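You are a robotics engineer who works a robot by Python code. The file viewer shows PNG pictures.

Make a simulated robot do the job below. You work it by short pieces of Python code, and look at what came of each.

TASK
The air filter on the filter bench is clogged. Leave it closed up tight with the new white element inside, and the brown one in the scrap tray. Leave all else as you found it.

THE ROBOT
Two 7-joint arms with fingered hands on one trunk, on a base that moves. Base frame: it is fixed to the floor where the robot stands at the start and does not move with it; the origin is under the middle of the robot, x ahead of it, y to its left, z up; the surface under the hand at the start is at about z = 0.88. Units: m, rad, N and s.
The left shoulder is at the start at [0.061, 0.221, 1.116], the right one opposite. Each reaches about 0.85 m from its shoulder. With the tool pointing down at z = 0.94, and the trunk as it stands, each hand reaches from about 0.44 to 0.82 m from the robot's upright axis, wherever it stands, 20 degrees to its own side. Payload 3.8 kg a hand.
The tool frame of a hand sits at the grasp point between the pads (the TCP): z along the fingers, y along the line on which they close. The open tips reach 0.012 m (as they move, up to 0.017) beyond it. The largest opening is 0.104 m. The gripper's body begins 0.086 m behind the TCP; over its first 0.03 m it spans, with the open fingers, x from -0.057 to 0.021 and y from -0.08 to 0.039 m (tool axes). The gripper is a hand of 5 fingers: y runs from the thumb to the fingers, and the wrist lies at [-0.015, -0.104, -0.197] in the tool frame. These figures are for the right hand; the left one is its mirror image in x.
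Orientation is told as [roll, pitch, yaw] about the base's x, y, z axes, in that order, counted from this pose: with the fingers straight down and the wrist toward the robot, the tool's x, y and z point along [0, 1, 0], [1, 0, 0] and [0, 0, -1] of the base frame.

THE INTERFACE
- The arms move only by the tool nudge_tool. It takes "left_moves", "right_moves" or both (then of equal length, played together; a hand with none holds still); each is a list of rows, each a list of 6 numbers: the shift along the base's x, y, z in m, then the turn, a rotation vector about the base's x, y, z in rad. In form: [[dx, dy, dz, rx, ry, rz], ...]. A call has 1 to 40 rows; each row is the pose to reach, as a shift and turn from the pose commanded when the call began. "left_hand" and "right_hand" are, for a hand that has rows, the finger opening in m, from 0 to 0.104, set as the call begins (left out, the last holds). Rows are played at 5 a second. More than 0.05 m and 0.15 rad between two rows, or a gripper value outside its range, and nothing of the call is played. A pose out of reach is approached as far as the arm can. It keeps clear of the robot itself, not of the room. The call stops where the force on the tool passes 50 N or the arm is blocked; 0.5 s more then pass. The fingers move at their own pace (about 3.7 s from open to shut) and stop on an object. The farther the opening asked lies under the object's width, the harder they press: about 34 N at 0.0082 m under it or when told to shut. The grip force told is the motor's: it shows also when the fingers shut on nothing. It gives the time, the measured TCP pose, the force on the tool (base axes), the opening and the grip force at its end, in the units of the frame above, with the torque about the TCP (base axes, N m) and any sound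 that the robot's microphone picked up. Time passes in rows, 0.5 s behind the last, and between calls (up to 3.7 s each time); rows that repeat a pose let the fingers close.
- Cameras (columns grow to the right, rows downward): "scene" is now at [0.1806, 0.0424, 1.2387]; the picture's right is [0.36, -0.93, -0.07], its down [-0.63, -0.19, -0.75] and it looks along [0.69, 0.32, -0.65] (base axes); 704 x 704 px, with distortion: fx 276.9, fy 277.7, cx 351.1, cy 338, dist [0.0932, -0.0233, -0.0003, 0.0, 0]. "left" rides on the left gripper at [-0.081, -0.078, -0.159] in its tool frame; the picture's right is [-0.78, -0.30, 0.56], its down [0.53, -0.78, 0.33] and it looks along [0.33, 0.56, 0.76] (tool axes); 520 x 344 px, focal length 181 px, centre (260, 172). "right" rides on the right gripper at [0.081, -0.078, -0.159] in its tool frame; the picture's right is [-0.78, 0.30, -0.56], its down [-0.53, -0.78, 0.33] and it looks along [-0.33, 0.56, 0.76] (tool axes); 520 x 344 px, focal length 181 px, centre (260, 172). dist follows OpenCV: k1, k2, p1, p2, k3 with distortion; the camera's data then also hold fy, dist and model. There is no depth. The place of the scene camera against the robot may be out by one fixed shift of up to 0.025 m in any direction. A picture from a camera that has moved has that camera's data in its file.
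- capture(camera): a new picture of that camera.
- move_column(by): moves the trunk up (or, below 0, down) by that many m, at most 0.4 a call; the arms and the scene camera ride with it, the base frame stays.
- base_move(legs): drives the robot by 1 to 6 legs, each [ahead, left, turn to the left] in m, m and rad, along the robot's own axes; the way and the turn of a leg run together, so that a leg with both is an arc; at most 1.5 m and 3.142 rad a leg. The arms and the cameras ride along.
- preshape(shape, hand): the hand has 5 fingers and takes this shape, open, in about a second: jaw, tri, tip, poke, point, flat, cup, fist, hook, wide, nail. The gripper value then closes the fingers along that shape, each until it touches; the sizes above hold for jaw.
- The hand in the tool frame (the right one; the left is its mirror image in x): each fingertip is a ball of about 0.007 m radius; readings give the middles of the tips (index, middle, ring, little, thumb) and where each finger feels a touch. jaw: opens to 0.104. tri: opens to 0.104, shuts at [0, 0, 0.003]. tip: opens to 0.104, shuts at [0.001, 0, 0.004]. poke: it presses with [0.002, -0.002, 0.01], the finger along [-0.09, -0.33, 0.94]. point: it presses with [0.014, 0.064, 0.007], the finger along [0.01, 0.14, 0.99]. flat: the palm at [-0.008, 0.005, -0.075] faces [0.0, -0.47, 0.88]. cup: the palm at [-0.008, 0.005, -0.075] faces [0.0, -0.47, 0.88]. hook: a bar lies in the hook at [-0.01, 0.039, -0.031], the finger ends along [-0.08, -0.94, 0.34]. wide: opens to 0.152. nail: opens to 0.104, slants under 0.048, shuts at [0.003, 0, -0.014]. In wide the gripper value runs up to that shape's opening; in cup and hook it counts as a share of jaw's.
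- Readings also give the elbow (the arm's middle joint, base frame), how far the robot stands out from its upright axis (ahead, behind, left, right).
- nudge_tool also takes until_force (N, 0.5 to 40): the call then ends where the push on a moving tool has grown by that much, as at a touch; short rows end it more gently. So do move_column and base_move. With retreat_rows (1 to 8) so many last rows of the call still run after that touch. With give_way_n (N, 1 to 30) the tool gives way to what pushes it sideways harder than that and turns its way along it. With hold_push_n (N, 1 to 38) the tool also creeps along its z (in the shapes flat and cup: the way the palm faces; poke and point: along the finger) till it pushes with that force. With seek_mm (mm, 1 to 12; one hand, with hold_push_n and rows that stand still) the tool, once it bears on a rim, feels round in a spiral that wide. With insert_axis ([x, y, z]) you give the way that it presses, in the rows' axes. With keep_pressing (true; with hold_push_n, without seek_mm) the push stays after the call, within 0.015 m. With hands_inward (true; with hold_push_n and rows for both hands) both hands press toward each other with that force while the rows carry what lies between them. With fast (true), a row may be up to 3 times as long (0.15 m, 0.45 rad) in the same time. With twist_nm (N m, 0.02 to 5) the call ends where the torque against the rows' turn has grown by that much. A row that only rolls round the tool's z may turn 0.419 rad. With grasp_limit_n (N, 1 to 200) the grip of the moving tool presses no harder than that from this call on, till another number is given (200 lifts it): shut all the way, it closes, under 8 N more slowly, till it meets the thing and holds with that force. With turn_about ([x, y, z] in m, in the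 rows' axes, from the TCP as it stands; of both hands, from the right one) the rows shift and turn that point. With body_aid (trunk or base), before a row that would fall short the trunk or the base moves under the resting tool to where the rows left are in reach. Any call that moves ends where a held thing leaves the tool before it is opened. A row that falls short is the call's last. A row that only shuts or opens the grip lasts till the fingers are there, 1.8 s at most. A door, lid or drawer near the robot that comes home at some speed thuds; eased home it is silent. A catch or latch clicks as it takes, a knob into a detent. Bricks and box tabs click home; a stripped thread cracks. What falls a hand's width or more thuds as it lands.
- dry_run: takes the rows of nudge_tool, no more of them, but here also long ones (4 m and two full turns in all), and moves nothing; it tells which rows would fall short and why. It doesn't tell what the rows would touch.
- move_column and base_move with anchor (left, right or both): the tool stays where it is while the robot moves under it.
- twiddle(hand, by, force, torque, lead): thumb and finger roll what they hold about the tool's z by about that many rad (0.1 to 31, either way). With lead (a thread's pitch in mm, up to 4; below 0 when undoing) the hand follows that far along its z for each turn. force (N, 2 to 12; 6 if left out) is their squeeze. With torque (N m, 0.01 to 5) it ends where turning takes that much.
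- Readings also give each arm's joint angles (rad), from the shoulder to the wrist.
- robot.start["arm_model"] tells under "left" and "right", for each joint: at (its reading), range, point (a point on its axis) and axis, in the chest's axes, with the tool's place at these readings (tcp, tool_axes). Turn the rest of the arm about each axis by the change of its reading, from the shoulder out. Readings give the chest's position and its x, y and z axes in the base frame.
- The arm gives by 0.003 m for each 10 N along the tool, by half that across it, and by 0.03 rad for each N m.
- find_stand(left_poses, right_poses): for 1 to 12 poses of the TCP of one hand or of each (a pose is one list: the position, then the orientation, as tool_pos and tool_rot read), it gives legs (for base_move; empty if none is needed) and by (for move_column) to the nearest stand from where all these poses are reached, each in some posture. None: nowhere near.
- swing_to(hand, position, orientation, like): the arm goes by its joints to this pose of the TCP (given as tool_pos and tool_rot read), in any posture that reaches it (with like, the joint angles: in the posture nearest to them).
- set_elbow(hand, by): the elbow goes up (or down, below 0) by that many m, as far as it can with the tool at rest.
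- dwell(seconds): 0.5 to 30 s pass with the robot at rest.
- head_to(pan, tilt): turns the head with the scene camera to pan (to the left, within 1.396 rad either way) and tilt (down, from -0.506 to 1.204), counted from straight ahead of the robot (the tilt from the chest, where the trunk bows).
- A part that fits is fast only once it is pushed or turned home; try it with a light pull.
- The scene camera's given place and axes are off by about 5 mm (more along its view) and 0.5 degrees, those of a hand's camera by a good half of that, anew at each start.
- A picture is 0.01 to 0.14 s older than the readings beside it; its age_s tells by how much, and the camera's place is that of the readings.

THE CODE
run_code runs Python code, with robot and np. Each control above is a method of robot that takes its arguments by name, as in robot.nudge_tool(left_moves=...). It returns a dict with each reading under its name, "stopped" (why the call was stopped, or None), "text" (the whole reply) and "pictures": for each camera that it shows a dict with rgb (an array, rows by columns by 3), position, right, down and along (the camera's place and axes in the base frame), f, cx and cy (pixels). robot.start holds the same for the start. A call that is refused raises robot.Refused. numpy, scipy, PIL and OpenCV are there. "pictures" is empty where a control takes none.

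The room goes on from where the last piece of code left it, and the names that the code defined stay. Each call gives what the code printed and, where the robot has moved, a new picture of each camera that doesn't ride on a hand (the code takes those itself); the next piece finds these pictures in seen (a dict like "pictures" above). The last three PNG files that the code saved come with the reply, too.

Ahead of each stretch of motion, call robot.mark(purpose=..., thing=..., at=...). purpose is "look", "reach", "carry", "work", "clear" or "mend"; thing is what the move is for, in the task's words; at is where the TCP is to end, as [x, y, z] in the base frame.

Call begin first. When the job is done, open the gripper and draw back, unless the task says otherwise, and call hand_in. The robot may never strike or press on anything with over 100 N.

Request:
begin()

```text
The code runs in /workdir/runs/start0.
t: 0.0
left_tool_pos: [0.4006, 0.4413, 1.0781]
left_tool_rot: [-0.001, 0.001, 0.002]
left_force: [0.1, -0.4, 0.0]
left_ft_torque: [0.01, -0.02, 0.02]
left_opening: 0.1038
left_grasp_force: 0.1
left_shape: jaw
left_fingertips: [[-0.0061, 0.058, 0.003], [0.0107, 0.0585, 0.0041], [0.0275, 0.0596, 0.0004], [0.0431, 0.0574, -0.0188], [0.0001, -0.0595, 0.0026]]
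left_joint angles: [0.264, 1.173, 0.721, 2.066, 1.326, -1.833, 0.222]
left_elbow: [0.0902, 0.4988, 1.0223]
right_tool_pos: [0.5939, -0.0582, 1.1024]
right_tool_rot: [-0.001, 0.0, -0.001]
right_force: [0.1, -0.2, -0.6]
right_ft_torque: [0.02, 0.05, 0.02]
right_opening: 0.1036
right_grasp_force: 0.1
right_shape: jaw
right_fingertips: [[0.0054, 0.0579, 0.0029], [-0.0106, 0.0593, 0.004], [-0.0272, 0.0584, -0.0001], [-0.0429, 0.0565, -0.0187], [0.0004, -0.0587, 0.0015]]
right_joint angles: [1.829, 0.442, -1.14, 1.522, -2.087, 1.693, -2.204]
right_elbow: [0.3336, -0.3219, 1.1512]
trunk travel left (down, up): [-0.197, 0.26]
robot x, y, heading: [0.0007, 0.0001, -0.004]
stands out: [0.671, 0.318, 0.565, 0.398]
chest position: [0.0214, -0.0002, 1.1217]
chest axes: [[0.9843, 0.0, -0.1767], [0.0, 1.0, -0.0001], [0.1767, 0.0001, 0.9843]]
head pan, tilt: [0.379, 0.548]
at 0 s; pictures: scene
```

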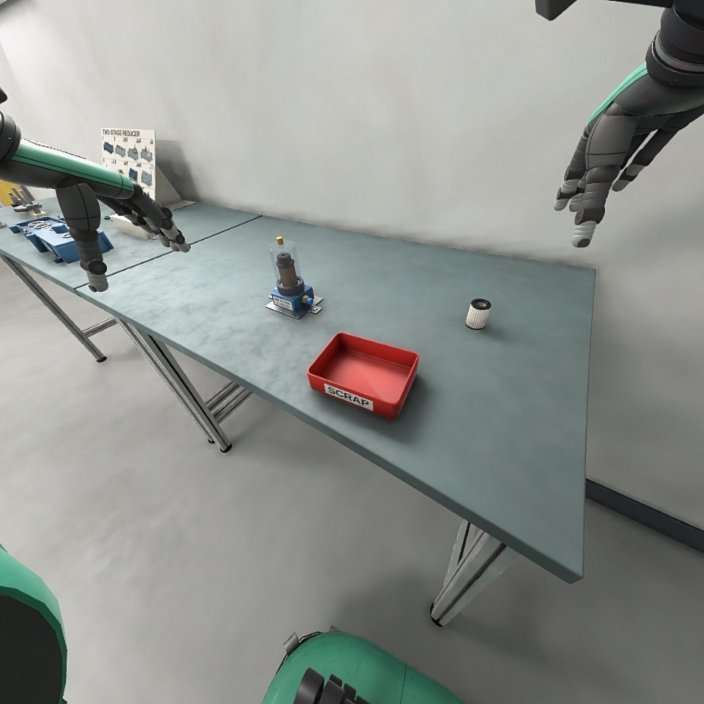

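```python
from PIL import Image
import cv2, json
print(robot.start.keys())
print(robot.start['arm_model'])
P0=robot.start['pictures']['scene']
print({k:v for k,v in P0.items() if k!='rgb'})
def crop(p,box,s,name):
    im=Image.fromarray(np.asarray(p['rgb']).astype(np.uint8)).crop(box)
    im=im.resize((im.width*s,im.height*s),Image.BICUBIC); im.save(name)
crop(P0,(245,220,345,330),9,'a.png')
L0=robot.capture(camera='left')['pictures']['left']
R0=robot.capture(camera='right')['pictures']['right']
crop(L0,(0,0,520,344),2,'b.png');crop(R0,(0,0,520,344),2,'c.png')
print({k:v for k,v in L0.items() if k!='rgb'})
print({k:v for k,v in R0.items() if k!='rgb'})
```

```text
dict_keys(['stopped', 'text', 't', 'left_tool_pos', 'left_tool_rot', 'left_force', 'left_ft_torque', 'left_opening', 'left_grasp_force', 'left_shape', 'left_fingertips', 'left_joint angles', 'left_elbow', 'right_tool_pos', 'right_tool_rot', 'right_force', 'right_ft_torque', 'right_opening', 'right_grasp_force', 'right_shape', 'right_fingertips', 'right_joint angles', 'right_elbow', 'trunk travel left (down, up)', 'robot x, y, heading', 'stands out', 'chest position', 'chest axes', 'head pan, tilt', 'pictures', 'arm_model'])
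{'left': {'at': [0.2632, 1.17269, 0.72152, 2.06612, 1.3268, -1.83294, 0.22218], 'range': [[-1.15192, 2.96706], [-0.40143, 2.56563], [-2.56563, 2.56563], [0.03491, 2.51327], [-2.86234, 2.86234], [-2.00713, 2.00713], [-3.00197, 3.00197]], 'point': [[0.0397, 0.152, 0.0002], [0.0397, 0.221, 0.0002], [0.0485, 0.3017, -0.0325], [0.0859, 0.4978, -0.0859], [0.1437, 0.503, 0.0064], [0.2442, 0.4555, 0.1998], [0.2845, 0.4555, 0.1624]], 'axis': [[0.0, -1.0, -0.0001], [0.9655, 0.0, 0.2605], [-0.101, -0.9218, 0.3742], [0.818, -0.291, -0.4962], [-0.4502, 0.2129, -0.8672], [-0.1497, -0.9754, -0.1618], [-0.7335, -0.0001, 0.6796]], 'slides': [False, False, False, False, False, False, False], 'tcp': [0.3818, 0.4405, 0.0242], 'tool_axes': [[0.0, 1.0, 0.0002], [0.9842, 0.0, 0.1768], [0.1768, 0.0002, -0.9842]]}, 'right': {'at': [1.82963, 0.44157, -1.13918, 1.52228, -2.08706, 1.69332, -2.20487], 'range': [[-1.15192, 2.96706], [-0.40143, 2.56563], [-2.56563, 2.56563], [0.03491, 2.51327], [-2.86234, 2.86234], [-2.00713, 2.00713], [-3.00197, 3.00197]], 'point': [[0.0397, -0.1522, 0.0002], [0.0397, -0.2212, 0.0002], [0.1162, -0.2587, 0.0205], [0.3028, -0.3217, 0.0827], [0.3608, -0.2516, 0.1429], [0.4299, -0.0733, 0.2576], [0.4702, -0.0733, 0.2202]], 'axis': [[0.0, -1.0, -0.0001], [0.2563, 0.0001, -0.9666], [0.8739, -0.4273, 0.2317], [-0.4055, -0.3783, 0.8321], [0.31, 0.7995, 0.5145], [-0.5477, 0.5925, -0.5908], [0.7334, 0.0002, -0.6798]], 'slides': [False, False, False, False, False, False, False], 'tcp': [0.5675, -0.0582, 0.0819], 'tool_axes': [[-0.0001, 1.0, 0.0002], [0.9843, 0.0001, 0.1767], [0.1767, 0.0002, -0.9843]]}}
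{'position': array([0.1806, 0.0424, 1.2387]), 'right': array([ 0.3646, -0.9289, -0.0654]), 'down': array([-0.627 , -0.193 , -0.7547]), 'along': array([ 0.6884,  0.3162, -0.6528]), 'f': 276.9, 'cx': 351.1, 'cy': 338.0, 'fy': 277.7, 'dist': array([ 0.0932, -0.0233, -0.0003,  0.    ,  0.    ]), 'model': 'radial', 'age_s': 0.046}
{'position': array([0.3238, 0.361 , 1.2386]), 'right': array([-0.2952, -0.7758, -0.5575]), 'down': array([-0.7767,  0.5348, -0.333 ]), 'along': array([ 0.5565,  0.3348, -0.7604]), 'f': 181.1, 'cx': 260.0, 'cy': 172.0, 'age_s': 0.034}
{'position': array([0.5163, 0.0227, 1.2616]), 'right': array([ 0.2969, -0.7763,  0.5561]), 'down': array([-0.7766, -0.5352, -0.3324]), 'along': array([ 0.5556, -0.3333, -0.7617]), 'f': 181.1, 'cx': 260.0, 'cy': 172.0, 'age_s': 0.025}
at 0 s; pictures: a.png, b.png, c.png
```

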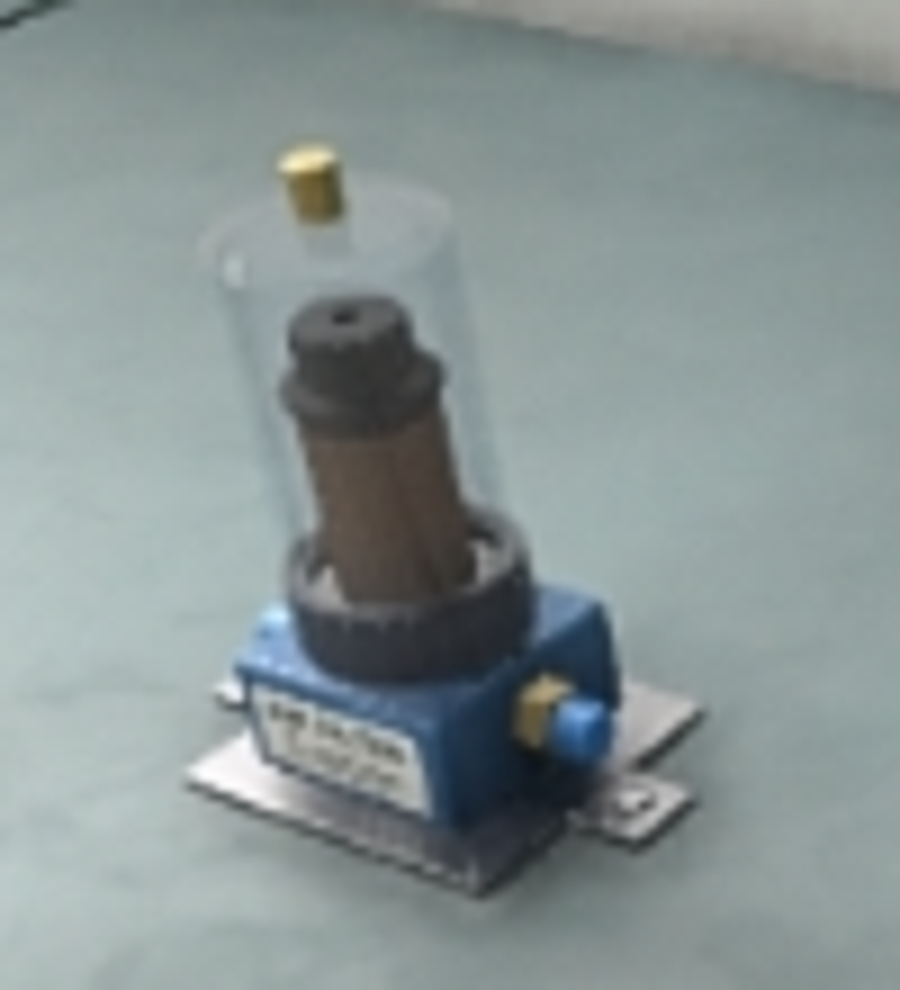

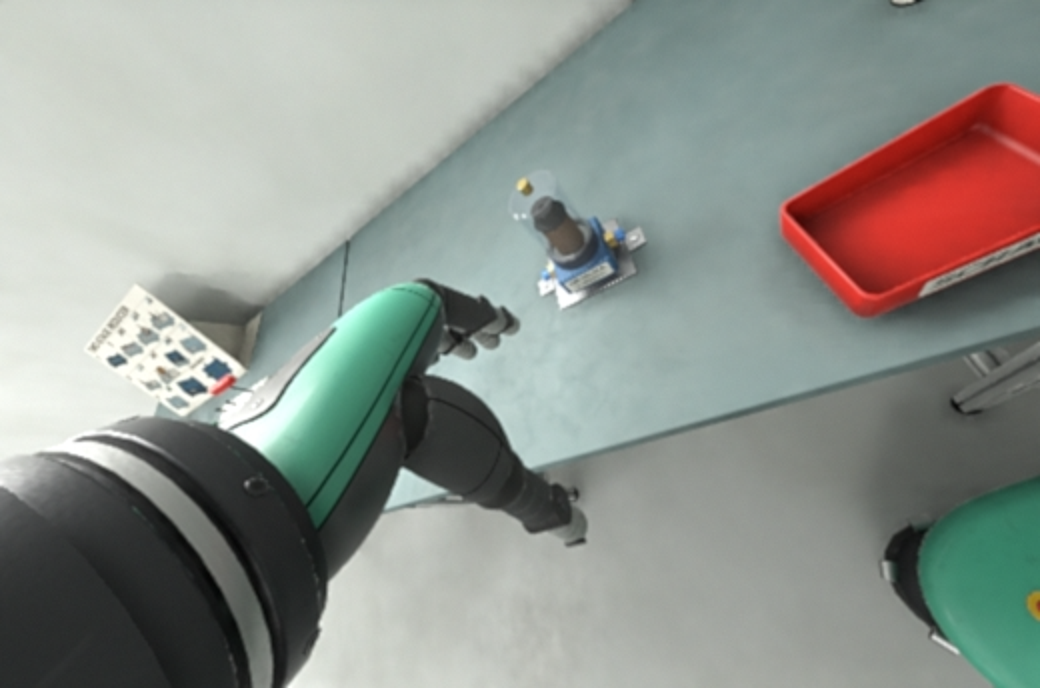

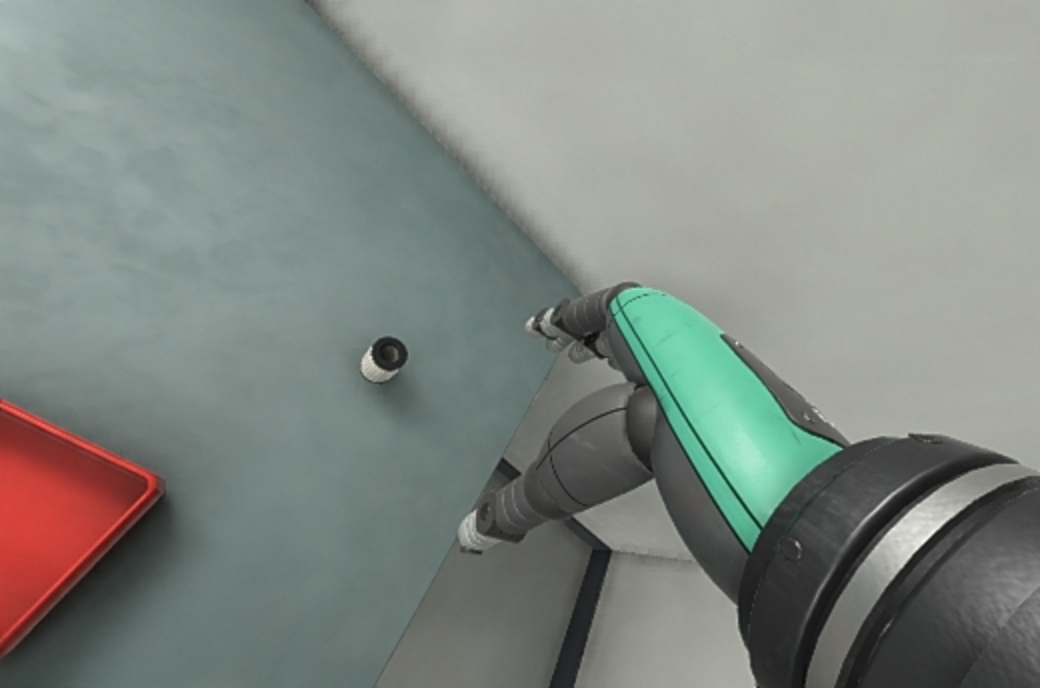

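```python
from scipy.spatial.transform import Rotation as Rot
def ray(p,u,v):
    fx=p['f'];fy=p.get('fy',fx)
    K=np.array([[fx,0,p['cx']],[0,fy,p['cy']],[0,0,1.]])
    if 'dist' in p:
        xy=cv2.undistortPoints(np.array([[[u,v]]],float),K,np.array(p['dist'],float))[0,0]
    else: xy=[(u-p['cx'])/fx,(v-p['cy'])/fy]
    d=xy[0]*np.array(p['right'])+xy[1]*np.array(p['down'])+np.array(p['along'])
    return np.array(p['position']),d/np.linalg.norm(d)
def proj(p,X):
    X=np.atleast_2d(X)-np.array(p['position'])
    c=np.stack([X@p['right'],X@p['down'],X@p['along']],1)
    fx=p['f'];fy=p.get('fy',fx)
    K=np.array([[fx,0,p['cx']],[0,fy,p['cy']],[0,0,1.]])
    uv,_=cv2.projectPoints(c,np.zeros(3),np.zeros(3),K,np.array(p.get('dist',np.zeros(5)),float))
    return uv[:,0]
def tri(*obs):
    A=np.zeros((3,3));b=np.zeros(3);rs=[]
    for p,u,v in obs:
        o,d=ray(p,u,v);M=np.eye(3)-np.outer(d,d);A+=M;b+=M@o;rs.append((o,M))
    X=np.linalg.solve(A,b)
    return X.round(4),[round(float(np.linalg.norm(M@(X-o))),4) for o,M in rs]
def onz(p,u,v,z):
    o,d=ray(p,u,v);return (o+d*(z-o[2])/d[2]).round(4)
def stack(cam,n=6):
    ps=[robot.capture(camera=cam)['pictures'][cam] for i in range(n)]
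    p=dict(ps[-1]);p['rgb']=np.mean([np.asarray(q['rgb'],float) for q in ps],0).round().astype(np.uint8);return p
S0=stack('scene');L0=stack('left');R0=stack('right')
crop(L0,(240,70,340,170),9,'a.png')
crop(S0,(440,280,520,350),10,'b.png')
crop(R0,(160,150,230,210),10,'c.png')
```

```text
at 0 s; pictures: a.png, b.png, c.png
```

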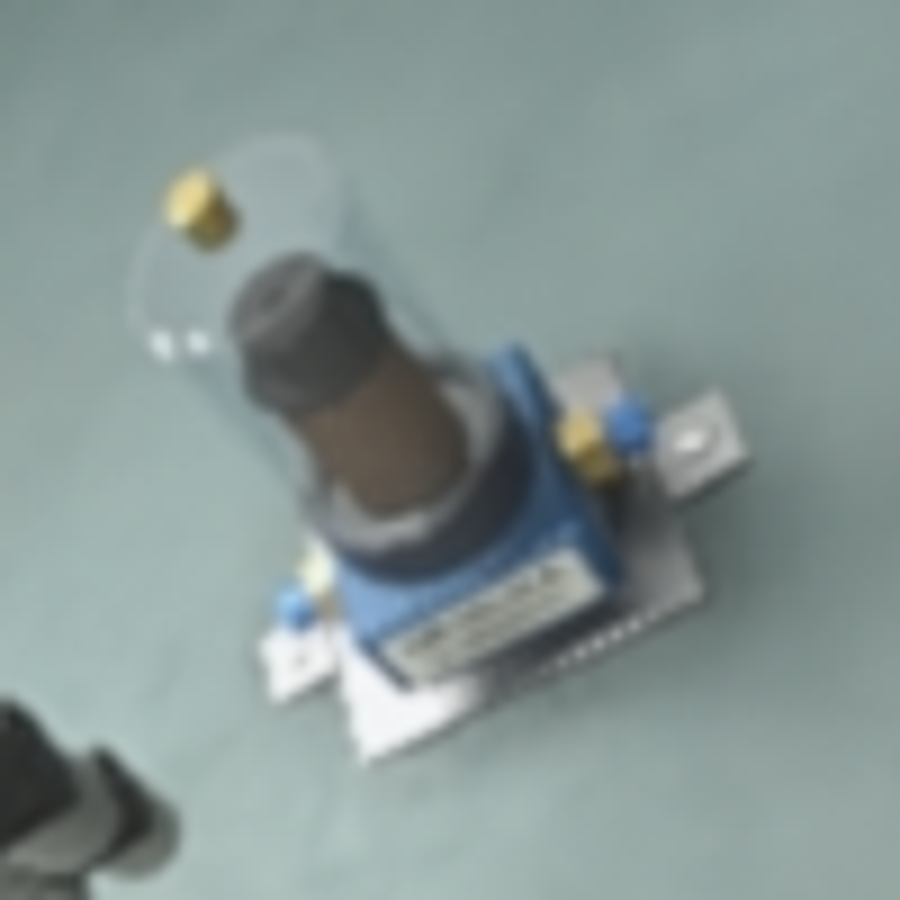

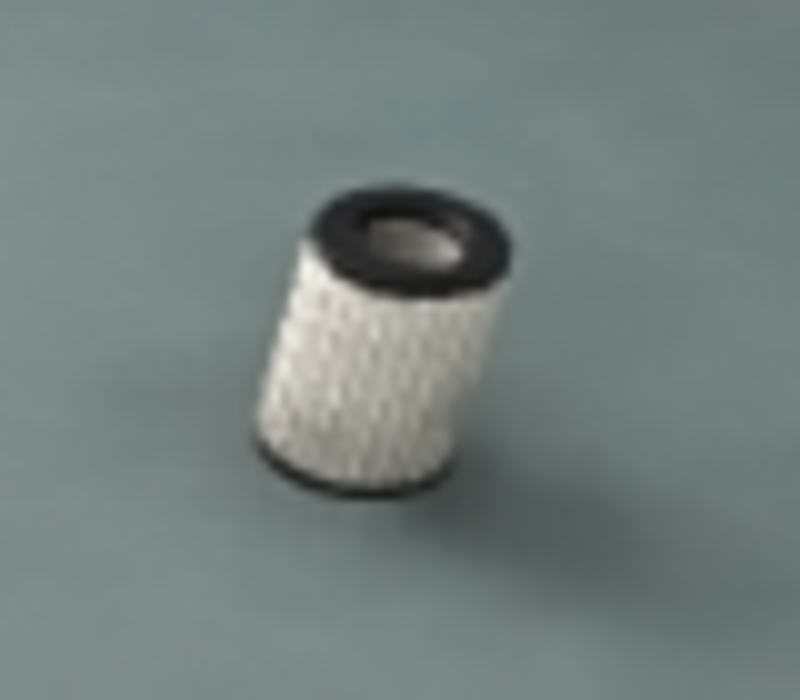

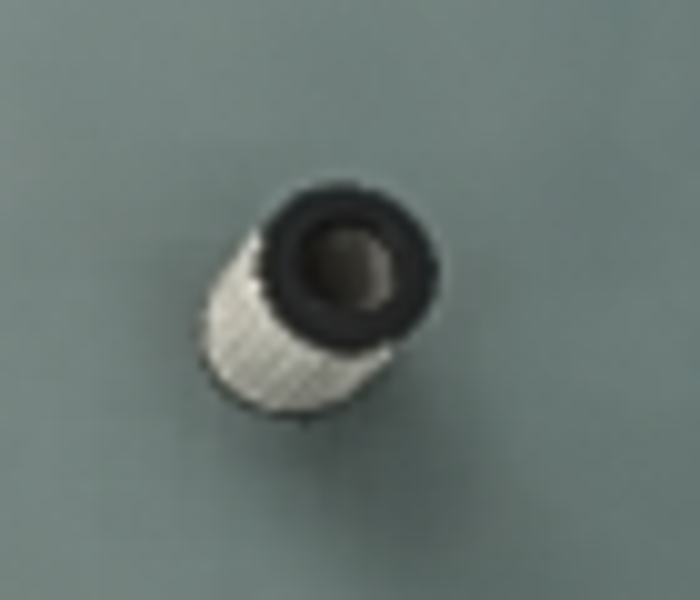

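```python
def c(x,y,box,s): return (box[0]+x/s-0.5, box[1]+y/s-0.5)
bS=(245,220);bL=(240,70)
print('brass top',tri((S0,*c(308,160,bS,9)),(L0,*c(192,198,bL,9))))
print('nut top',tri((S0,*c(346,317,bS,9)),(L0,*c(277,298,bL,9))))
print('plate corner FL',tri((S0,*c(186,772,bS,9)),(L0,*c(366,760,bL,9))))
print('plate corner FR',tri((S0,*c(482,890,bS,9)),(L0,*c(704,595,bL,9))))
print('screw R',tri((S0,*c(632,800,bS,9)),(L0,*c(697,440,bL,9))))
print('blue FL top',tri((S0,*c(238,665,bS,9)),(L0,*c(362,640,bL,9))))
print('new top',tri((S0,*c(410,240,(440,280),10)),(R0,*c(348,268,(160,150),10))))
print('new bot',tri((S0,*c(358,445,(440,280),10)),(R0,*c(290,340,(160,150),10))))
print('tray FLtop',tri((S0,308,372),(L0,432,152)), 'BL',tri((S0,340,334),(L0,391,104)),'BR',tri((S0,419,354),(L0,501,42),(R0,81,241)), tri((L0,501,42),(R0,81,241)))
print('tray FR',onz(S0,398,408,0.91))
for u,v in [(583,577),(595,269),(262,215),(77,289)]: print(onz(S0,u,v,0.88))
print(onz(L0,519,164,.88),onz(L0,270,233,.88))
```

```text
brass top (array([0.6355, 0.392 , 1.0305]), [0.0041, 0.0041])
nut top (array([0.6352, 0.3917, 0.9957]), [0.0034, 0.0034])
plate corner FL (array([0.5978, 0.4476, 0.8845]), [0.0038, 0.0038])
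plate corner FR (array([0.5816, 0.3517, 0.88  ]), [0.0028, 0.0028])
screw R (array([0.6223, 0.3311, 0.8829]), [0.0031, 0.0031])
blue FL top (array([0.6062, 0.4271, 0.9155]), [0.0028, 0.0028])
new top (array([ 6.610e-01, -5.000e-04,  9.341e-01]), [0.0014, 0.0014])
new bot (array([ 0.6618, -0.0017,  0.8865]), [0.0017, 0.0017])
tray FLtop (array([0.4228, 0.2379, 0.9111]), [0.0048, 0.0048]) BL (array([0.5266, 0.2248, 0.9113]), [0.0026, 0.0026]) BR (array([0.5105, 0.0793, 0.9158]), [0.0046, 0.0042, 0.0027]) (array([0.5095, 0.0797, 0.9108]), [0.0016, 0.0016])
tray FR [0.4092 0.0855 0.91  ]
[ 0.31   -0.1111  0.88  ]
[ 0.9518 -0.2368  0.88  ]
[1.1703 0.8521 0.88  ]
[0.5286 0.9729 0.88  ]
[0.363  0.1755 0.88  ] [0.4344 0.5484 0.88  ]
at 0 s; pictures: none, as the robot has not moved
```

```python
from scipy.optimize import least_squares
AM=robot.start['arm_model']
R00=np.array([[0,1,0],[1,0,0],[0,0,-1.]]).T
def Rtool(rpy): return Rot.from_euler('xyz',rpy).as_matrix()@R00
def fk(h,q):
    m=AM[h];R=np.eye(3);t=np.zeros(3);pts=[]
    for i in range(7):
        a=np.array(m['axis'][i]);p=np.array(m['point'][i])
        pts.append(R@p+t)
        Ri=Rot.from_rotvec(a/np.linalg.norm(a)*(q[i]-m['at'][i])).as_matrix()
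        t=t+R@(p-Ri@p);R=R@Ri
    return R@np.array(m['tcp'])+t,R@np.array(m['tool_axes']).T,pts
CA=np.array(robot.start['chest axes']).T;CP=np.array(robot.start['chest position'])
def ik(h,pos,rpy,q0,cp=CP,ca=CA):
    p=ca.T@(np.array(pos)-cp);Rt=ca.T@Rtool(rpy)
    rg=np.array(AM[h]['range']);lo=rg[:,0]+.05;hi=rg[:,1]-.05
    def f(q):
        x,R,_=fk(h,q)
        return np.r_[(x-p)*10,Rot.from_matrix(R@Rt.T).as_rotvec()*2,0.01*(q-q0)]
    r=least_squares(f,np.clip(q0,lo+1e-4,hi-1e-4),bounds=(lo,hi),max_nfev=40)
    return r.x,np.linalg.norm(r.fun[:6])
for (ax,ly) in [(0.635,0.392),(0.545,0.107),(0.5,0.107)]:
  for dz in [0,0.15]:
    cp=CP+[0,0,dz]
    q,e=ik('left',[ax,ly,1.0],[0,0,-0.3],np.array(AM['left']['at']),cp)
    out=[]
    for sg in (-1,1):
        qq=q.copy();y=-0.3
        while abs(y)<3.2:
            q2,e2=ik('left',[ax,ly,1.0],[0,0,y+sg*.15],qq,cp)
            if e2>0.01:break
            qq=q2;y+=sg*.15
        out.append((round(y,2),qq.round(1).tolist()))
    print(ax,ly,dz,round(e,3),q.round(2),out)
print(robot.find_stand(left_poses=[[.635,.392,1.0,0,0,y] for y in (-1.3,-.5,.4)]+[[.635,.392,1.12,0,0,-.5]],right_poses=[[.635,.392,.96,0,0,.6],[.635,.392,1.06,0,0,.6],[.661,0,.92,0,0,0],[.467,.157,.93,0,0,.4]])['text'])
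crop(S0,(266,290,298,315),28,'a.png')
```

```text
0.635 0.392 0 0.001 [ 1.18  0.72 -0.22  1.29  0.93 -1.59 -0.26] [(-1.2, [1.7, 0.5, -0.4, 0.4, 1.1, -1.8, -1.4]), (2.1, [1.9, 0.2, -1.8, 0.2, 1.2, -2.0, 1.9])]
0.635 0.392 0.15 0.0 [ 0.84  0.65 -0.11  1.3   0.85 -1.35 -0.36] [(-1.2, [1.4, 0.5, -0.3, 0.4, 1.1, -1.6, -1.5]), (2.1, [1.5, 0.1, -0.2, 0.3, -0.4, -1.8, 1.9])]
0.545 0.107 0 0.001 [ 1.15  0.52 -0.6   1.93  0.79 -1.76  0.52] [(-2.85, [2.2, 0.1, -2.4, 0.7, 2.8, -2.0, -2.4]), (2.25, [2.3, -0.1, -2.5, 0.9, 2.4, -2.0, 2.8])]
0.545 0.107 0.15 0.0 [ 0.75  0.49 -0.57  1.94  0.52 -1.49  0.41] [(-3.3, [1.8, 0.1, -2.0, 0.6, 2.1, -2.0, -2.7]), (1.05, [0.7, -0.3, -0.3, 1.6, -0.8, -2.0, 1.1])]
0.5 0.107 0 0.0 [ 1.09  0.56 -0.56  2.1   0.81 -1.83  0.59] [(-3.3, [2.3, 0.2, -2.2, 1.1, 2.6, -2.0, -2.6]), (2.25, [2.4, 0.0, -2.4, 1.2, 2.4, -1.9, 3.0])]
0.5 0.107 0.15 0.001 [ 0.79  0.71 -0.73  2.11  0.62 -1.44  0.63] [(-3.3, [1.7, 0.3, -1.7, 1.1, 2.0, -2.0, -2.5]), (2.1, [2.2, -0.0, -2.5, 1.3, 2.3, -1.6, 3.0])]
legs: [[0.15, 0.3, 0.0]]
by: 0.2
at 0 s; pictures: scene, a.png
```

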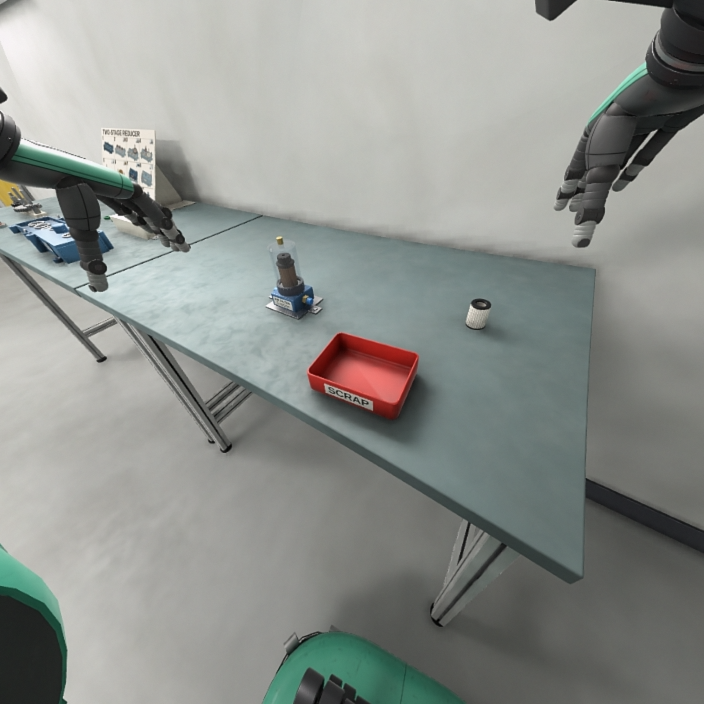

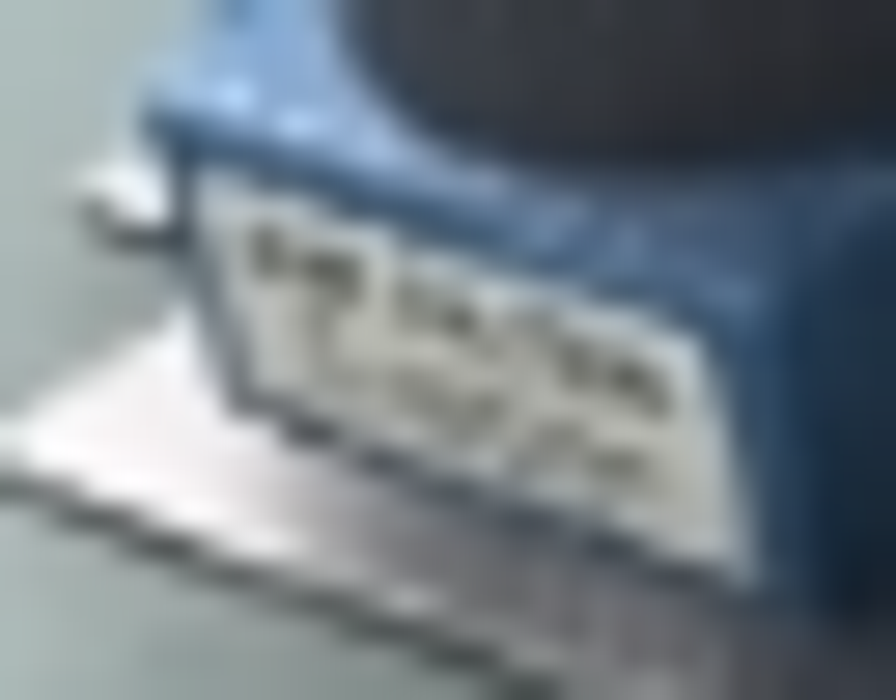

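```python
def show(r,hs=('left','right')):
    print('t',r['t'],'stopped:',r['stopped'])
    for h in hs:
        print(h,'pos',r[h+'_tool_pos'],'rot',r[h+'_tool_rot'],'F',r[h+'_force'],'T',r[h+'_ft_torque'],'open',r[h+'_opening'],'grip',r[h+'_grasp_force'])
    for k in r:
        if k not in robot.start and k!='pictures': print(' ',k,r[k])
robot.mark(purpose='reach',thing='air filter',at=[0.59,0.71,1.078])
r=robot.base_move(legs=[[0.074,0.37,-0.196]])
print(r['text'])
S1=stack('scene');L1=stack('left');R1=stack('right')
def cropat(p,X,hw,hh,s,name):
    u,v=proj(p,X)[0];box=(int(u-hw),int(v-hh),int(u-hw)+2*hw,int(v-hh)+2*hh);crop(p,box,s,name);print(name,box,s);return box
cropat(S1,[.635,.392,.95],55,65,8,'a.png')
cropat(L1,[.635,.392,.95],90,90,5,'b.png')
crop(R1,(0,0,520,344),2,'c.png')
```

```text
t: 2.5
left_tool_pos: [0.5844, 0.7083, 1.0795]
left_tool_rot: [0.002, 0.001, -0.189]
left_force: [-0.2, 0.6, -0.4]
left_ft_torque: [0.05, -0.06, 0.0]
left_opening: 0.1038
left_grasp_force: 0.2
left_shape: jaw
left_fingertips: [[-0.0061, 0.058, 0.003], [0.0107, 0.0585, 0.0041], [0.0275, 0.0596, 0.0004], [0.0431, 0.0574, -0.0188], [0.0001, -0.0595, 0.0026]]
left_joint angles: [0.264, 1.173, 0.723, 2.066, 1.326, -1.834, 0.223]
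left_elbow: [0.2913, 0.825, 1.0231]
right_tool_pos: [0.6806, 0.1819, 1.1029]
right_tool_rot: [0.0, 0.0, -0.191]
right_force: [0.7, -0.9, 0.7]
right_ft_torque: [0.01, -0.01, -0.01]
right_opening: 0.1036
right_grasp_force: 0.1
right_shape: jaw
right_fingertips: [[0.0054, 0.0579, 0.0029], [-0.0106, 0.0593, 0.004], [-0.0272, 0.0584, -0.0001], [-0.0429, 0.0565, -0.0187], [0.0004, -0.0587, 0.0015]]
right_joint angles: [1.831, 0.442, -1.14, 1.52, -2.087, 1.693, -2.206]
right_elbow: [0.3762, -0.027, 1.151]
trunk travel left (down, up): [-0.197, 0.26]
robot x, y, heading: [0.1045, 0.3544, -0.189]
stands out: [0.671, 0.361, 0.564, 0.4]
chest position: [0.1277, 0.3477, 1.1224]
chest axes: [[0.9667, -0.1855, -0.1763], [0.1887, 0.982, 0.0014], [0.1729, -0.0346, 0.9843]]
head pan, tilt: [0.379, 0.548]
a.png (327, 268, 437, 398) 8
b.png (369, -39, 549, 141) 5
at 2 s; pictures: scene, a.png, b.png, c.png
```

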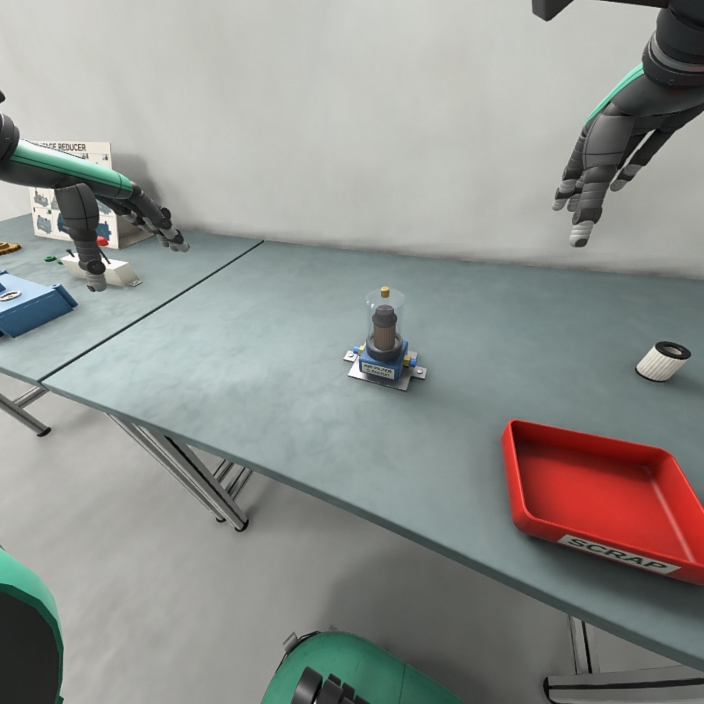

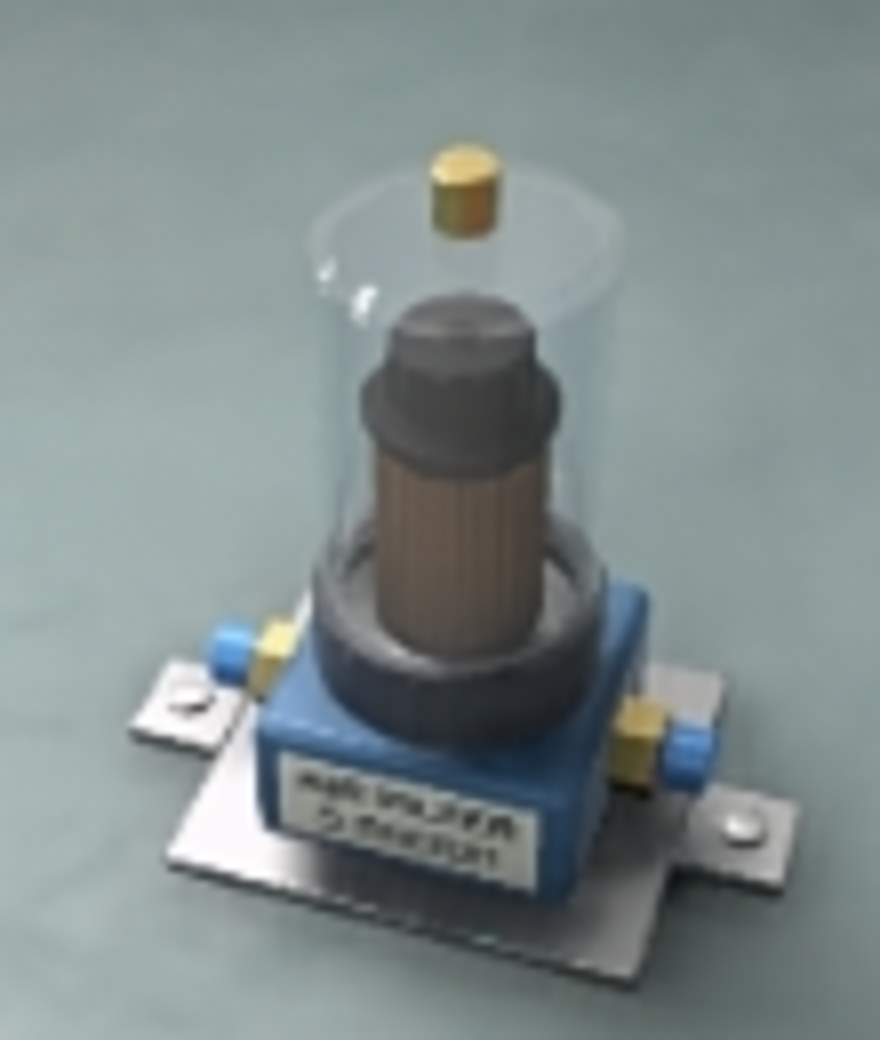

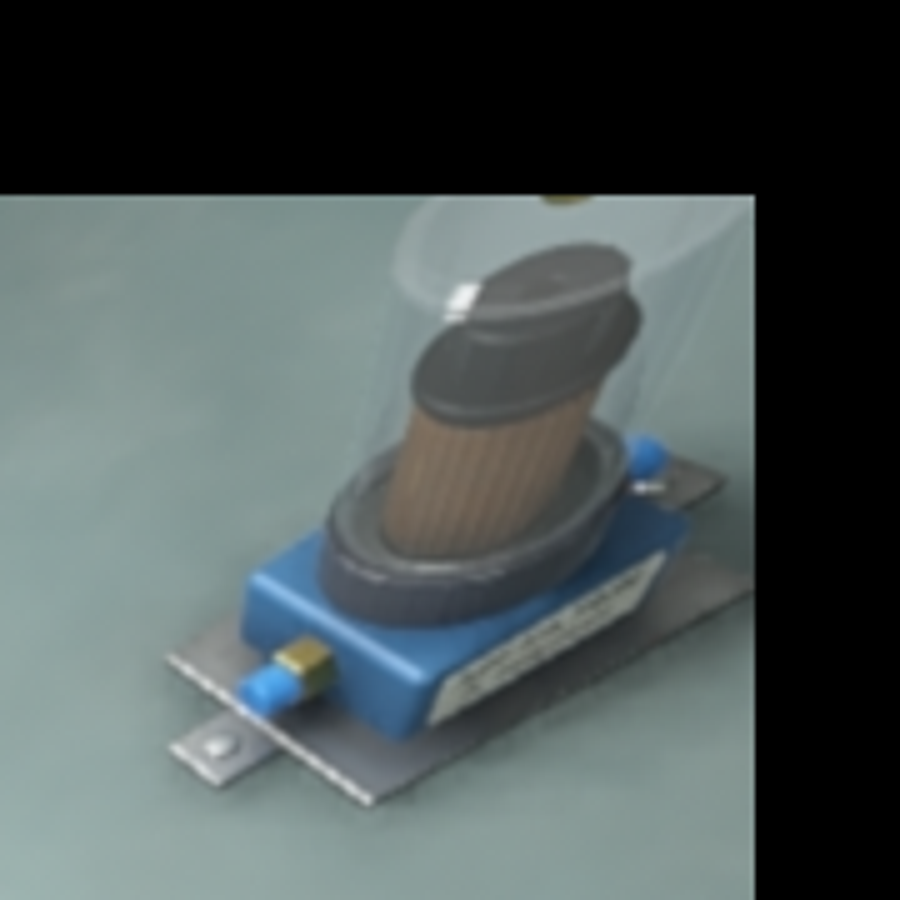

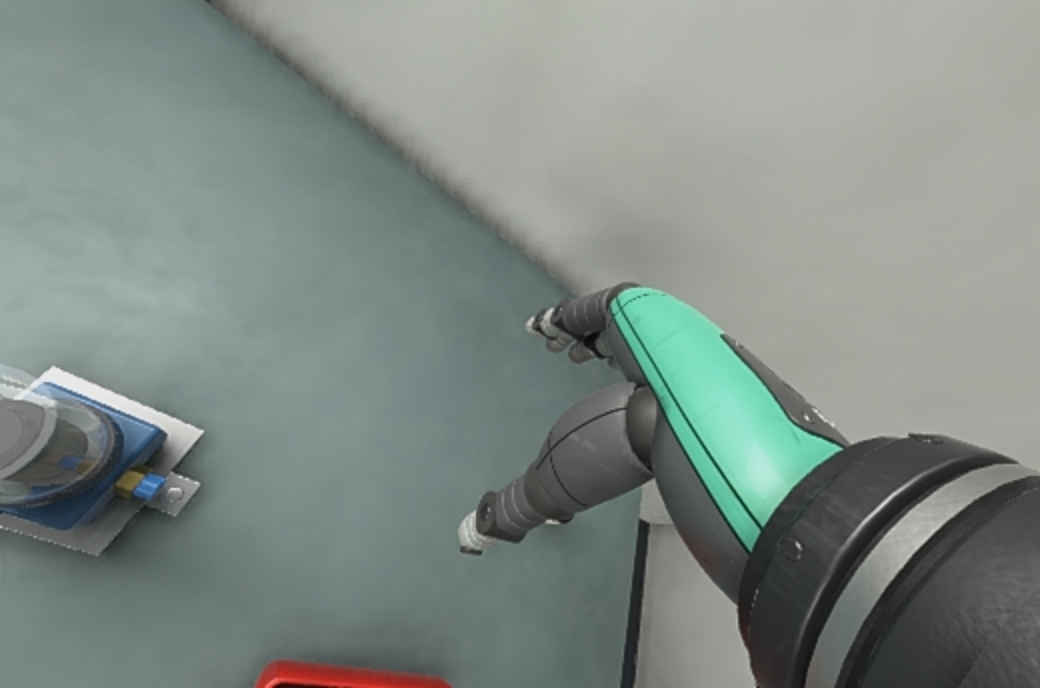

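```python
crop(R1,(0,170,115,290),8,'a.png')
crop(S1,(624,325,704,395),10,'b.png')
crop(L1,(390,0,520,135),8,'c.png')
```

```text
at 2 s; pictures: a.png, b.png, c.png
```

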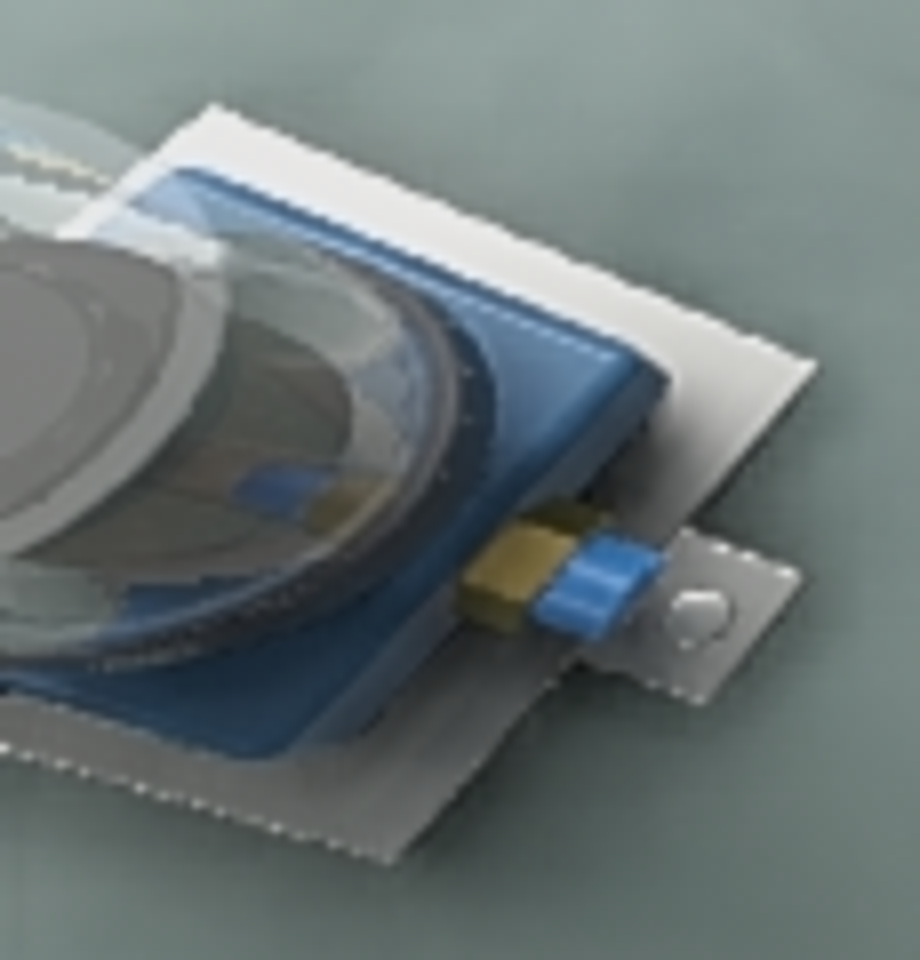

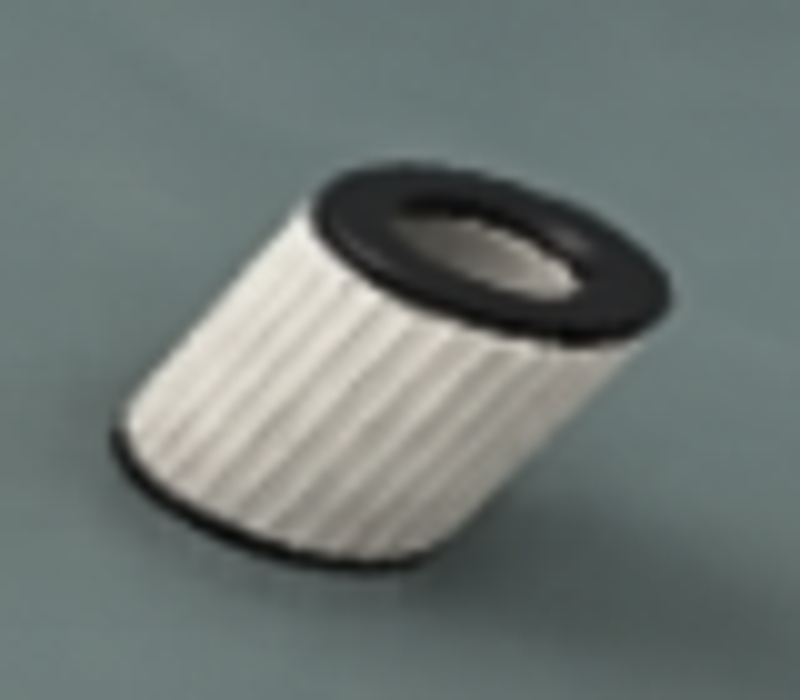

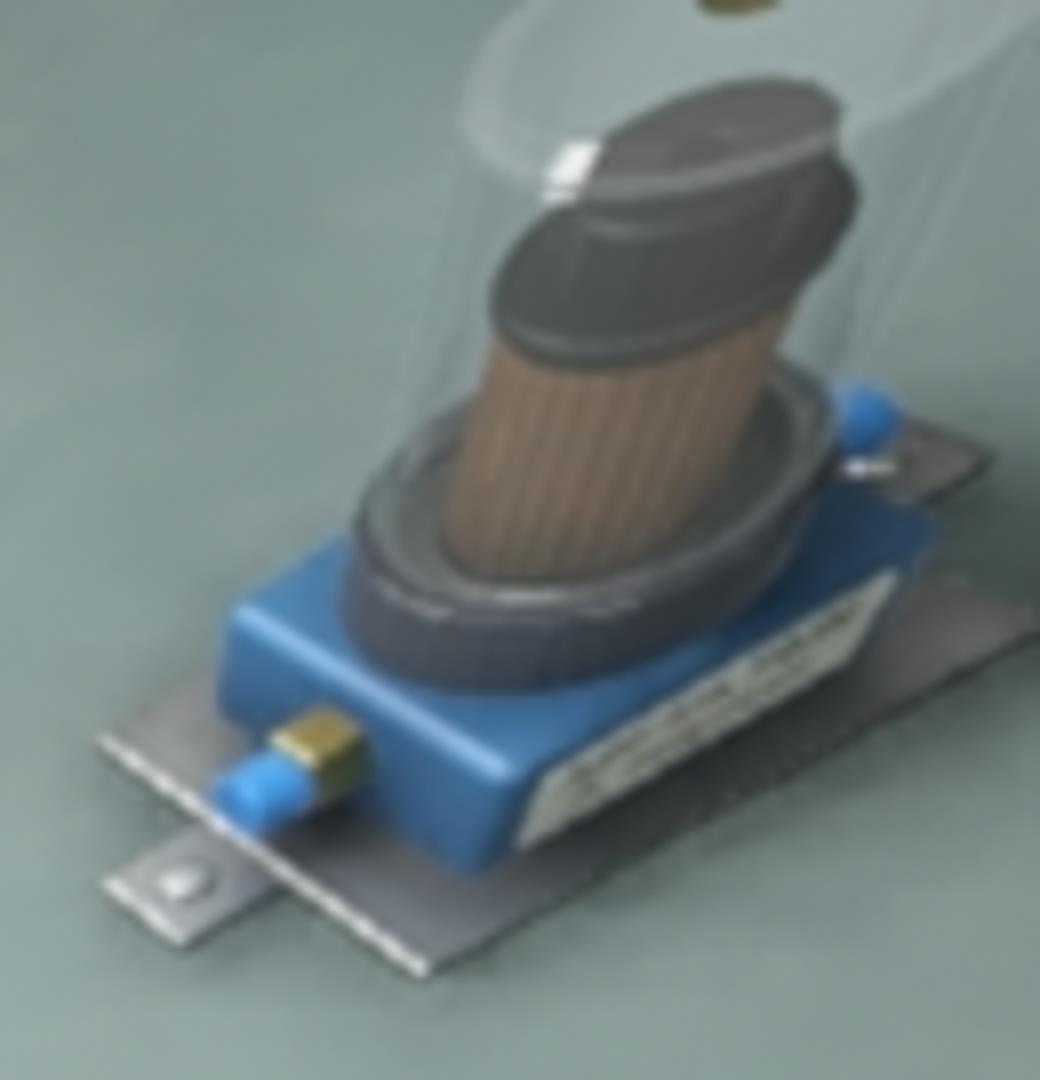

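```python
for p,cam,st in [(S0,'scene',0),(L0,'left',0),(R0,'right',0),(S1,'scene',1),(L1,'left',1),(R1,'right',1)]: p['cam']=cam;p['st']=st
bS1=(327,268);bR1=(0,170);bL1=(390,0)
OBS=[('brass',S0,c(308,160,bS,9)),('brass',L0,c(192,198,bL,9)),('brass',S1,c(465,166,bS1,8)),
('nut',S0,c(346,317,bS,9)),('nut',L0,c(277,298,bL,9)),('nut',S1,c(463,325,bS1,8)),('nut',L1,c(720,140,bL1,8)),
('FL',S0,c(186,772,bS,9)),('FL',L0,c(366,760,bL,9)),('FL',S1,c(166,858,bS1,8)),('FL',L1,c(426,973,bL1,8)),
('FR',S0,c(482,890,bS,9)),('FR',L0,c(704,595,bL,9)),('FR',S1,c(632,980,bS1,8)),('FR',R1,c(393,862,bR1,8)),
('BR',S0,c(706,708,bS,9)),('BR',S1,c(726,675,bS1,8)),('BR',R1,c(818,364,bR1,8)),('BR',L0,c(608,354,bL,9)),
('BL',R1,c(213,102,bR1,8)),('BL',L1,c(95,738,bL1,8)),
('sR',S0,c(632,800,bS,9)),('sR',L0,c(697,440,bL,9)),('sR',S1,c(744,826,bS1,8)),('sR',R1,c(699,617,bR1,8)),
('sL',S1,c(191,698,bS1,8)),('sL',L1,c(186,880,bL1,8)),
('tRF',S1,c(785,887,bS1,8)),('tRF',R1,c(704,705,bR1,8)),('tRF',L1,c(996,455,bL1,8)),('tRF',L0,c(748,455,bL,9)),
('tRB',S1,c(799,803,bS1,8)),('tRB',R1,c(803,572,bR1,8)),('tRB',L0,c(718,392,bL,9)),
('tLF',S1,c(130,730,bS1,8)),('tLF',L1,c(184,946,bL1,8)),('tLF',L0,c(275,700,bL,9)),
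('tLB',S1,c(172,660,bS1,8)),('tLB',L1,c(102,884,bL1,8)),
('new',S0,c(410,240,(440,280),10)),('new',R0,c(348,268,(160,150),10)),('new',S1,c(490,250,(624,325),10)),
]
def corr(p,cal):
    e=cal[p['cam']];q=dict(p)
    A=np.array([p['right'],p['down'],p['along']]).T
    pos=p['position']+A@e[:3];A=A@Rot.from_rotvec(e[3:]).as_matrix()
    if p.get('st',1)==0:
        o=cal['odo'];Rz=Rot.from_rotvec([0,0,o[2]]).as_matrix();pos=Rz@pos+[o[0],o[1],0];A=Rz@A
    q['position']=pos;q['right'],q['down'],q['along']=A.T;return q
KNOWN=[]
def bundle():
    names=sorted({o[0] for o in OBS})
    X0=[tri(*[(p,*uv) for n,p,uv in OBS if n==k])[0] for k in names]
    def un(x): return dict(scene=x[:6],left=x[6:12],right=x[12:18],odo=x[18:21]),dict(zip(names,x[21:].reshape(-1,3)))
    def f(x):
        cal,X=un(x);res=[]
        for n,p,uv in OBS: res+=list((proj(corr(p,cal),X[n])[0]-uv)/0.5)
        for Xk,p,uv,sg in KNOWN: res+=list((proj(corr(p,cal),Xk)[0]-uv)/sg)
        res+=list(x[:3]/.012)+list(x[3:6]/.007)+list(x[6:9]/.002)+list(x[9:12]/.004)+list(x[12:15]/.002)+list(x[15:18]/.004)+list(x[18:21]/[.003,.003,.004])
        cen=(X['FL']+X['FR']+X['BL']+X['BR'])/4
        res+=list((X['brass'][:2]-X['nut'][:2])/.0005)+list((cen[:2]-X['nut'][:2])/.001)
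        res+=[(X[k][2]-cen[2])/.0005 for k in ('FL','FR','BL','BR')]
        return np.array(res)
    s=least_squares(f,np.r_[np.zeros(21),np.ravel(X0)],loss='soft_l1',x_scale=0.001)
    print('rms',np.sqrt(np.mean(s.fun**2)));return un(s.x)
CAL,X=bundle()
for k,v in CAL.items():print(k,v.round(4))
for k,v in X.items():print(k,v.round(4))
from PIL import ImageDraw
def overlay(p,box,s,name,circ=(),pts=()):
    q=corr(p,CAL)
    im=Image.fromarray(p['rgb']).crop(box);im=im.resize((im.width*s,im.height*s),Image.BICUBIC);d=ImageDraw.Draw(im)
    for (x,y,z,rr) in circ:
        a=np.linspace(0,2*np.pi,49);uv=(proj(q,np.c_[x+rr*np.cos(a),y+rr*np.sin(a),z+0*a])+.5-box[:2])*s
        for u,v in uv:d.ellipse([u-1.2,v-1.2,u+1.2,v+1.2],fill=(255,0,0))
    for P in pts:
        u,v=(proj(q,P)[0]+.5-box[:2])*s;d.ellipse([u-3,v-3,u+3,v+3],fill=(255,255,0))
    im.save(name)
ax,ay=X['nut'][:2]
circ=[(ax,ay,1.019,.027),(ax,ay,X['nut'][2]-.002,.0135),(ax,ay,.977,.019),(ax,ay,.934,.03),(ax,ay,.917,.03)]
overlay(S1,(327,268,437,398),8,'a.png',circ);overlay(L1,(390,0,520,135),8,'b.png',circ);overlay(R1,(0,170,115,290),8,'c.png',circ)
```

```text
rms 0.46573956502586833
scene [ 0.0019  0.0085  0.0013  0.005  -0.0082 -0.0057]
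left [ 0.0008 -0.0003 -0.0001  0.0002  0.0023  0.0027]
right [-0.0005 -0.0006 -0.0007  0.0002 -0.0007  0.0006]
odo [-0.0012 -0.0015  0.0018]
BL [0.6811 0.4311 0.8813]
BR [0.662  0.3336 0.8811]
FL [0.5924 0.4474 0.8814]
FR [0.5738 0.3501 0.8811]
brass [0.626  0.39   1.0304]
new [6.653e-01 7.000e-04 9.236e-01]
nut [0.626  0.39   0.9965]
sL [0.639  0.4516 0.8828]
sR [0.6156 0.3298 0.8827]
tLB [0.6521 0.459  0.8812]
tLF [0.6284 0.4634 0.8819]
tRB [0.6257 0.3187 0.881 ]
tRF [0.602  0.3223 0.881 ]
at 2 s; pictures: a.png, b.png, c.png
```

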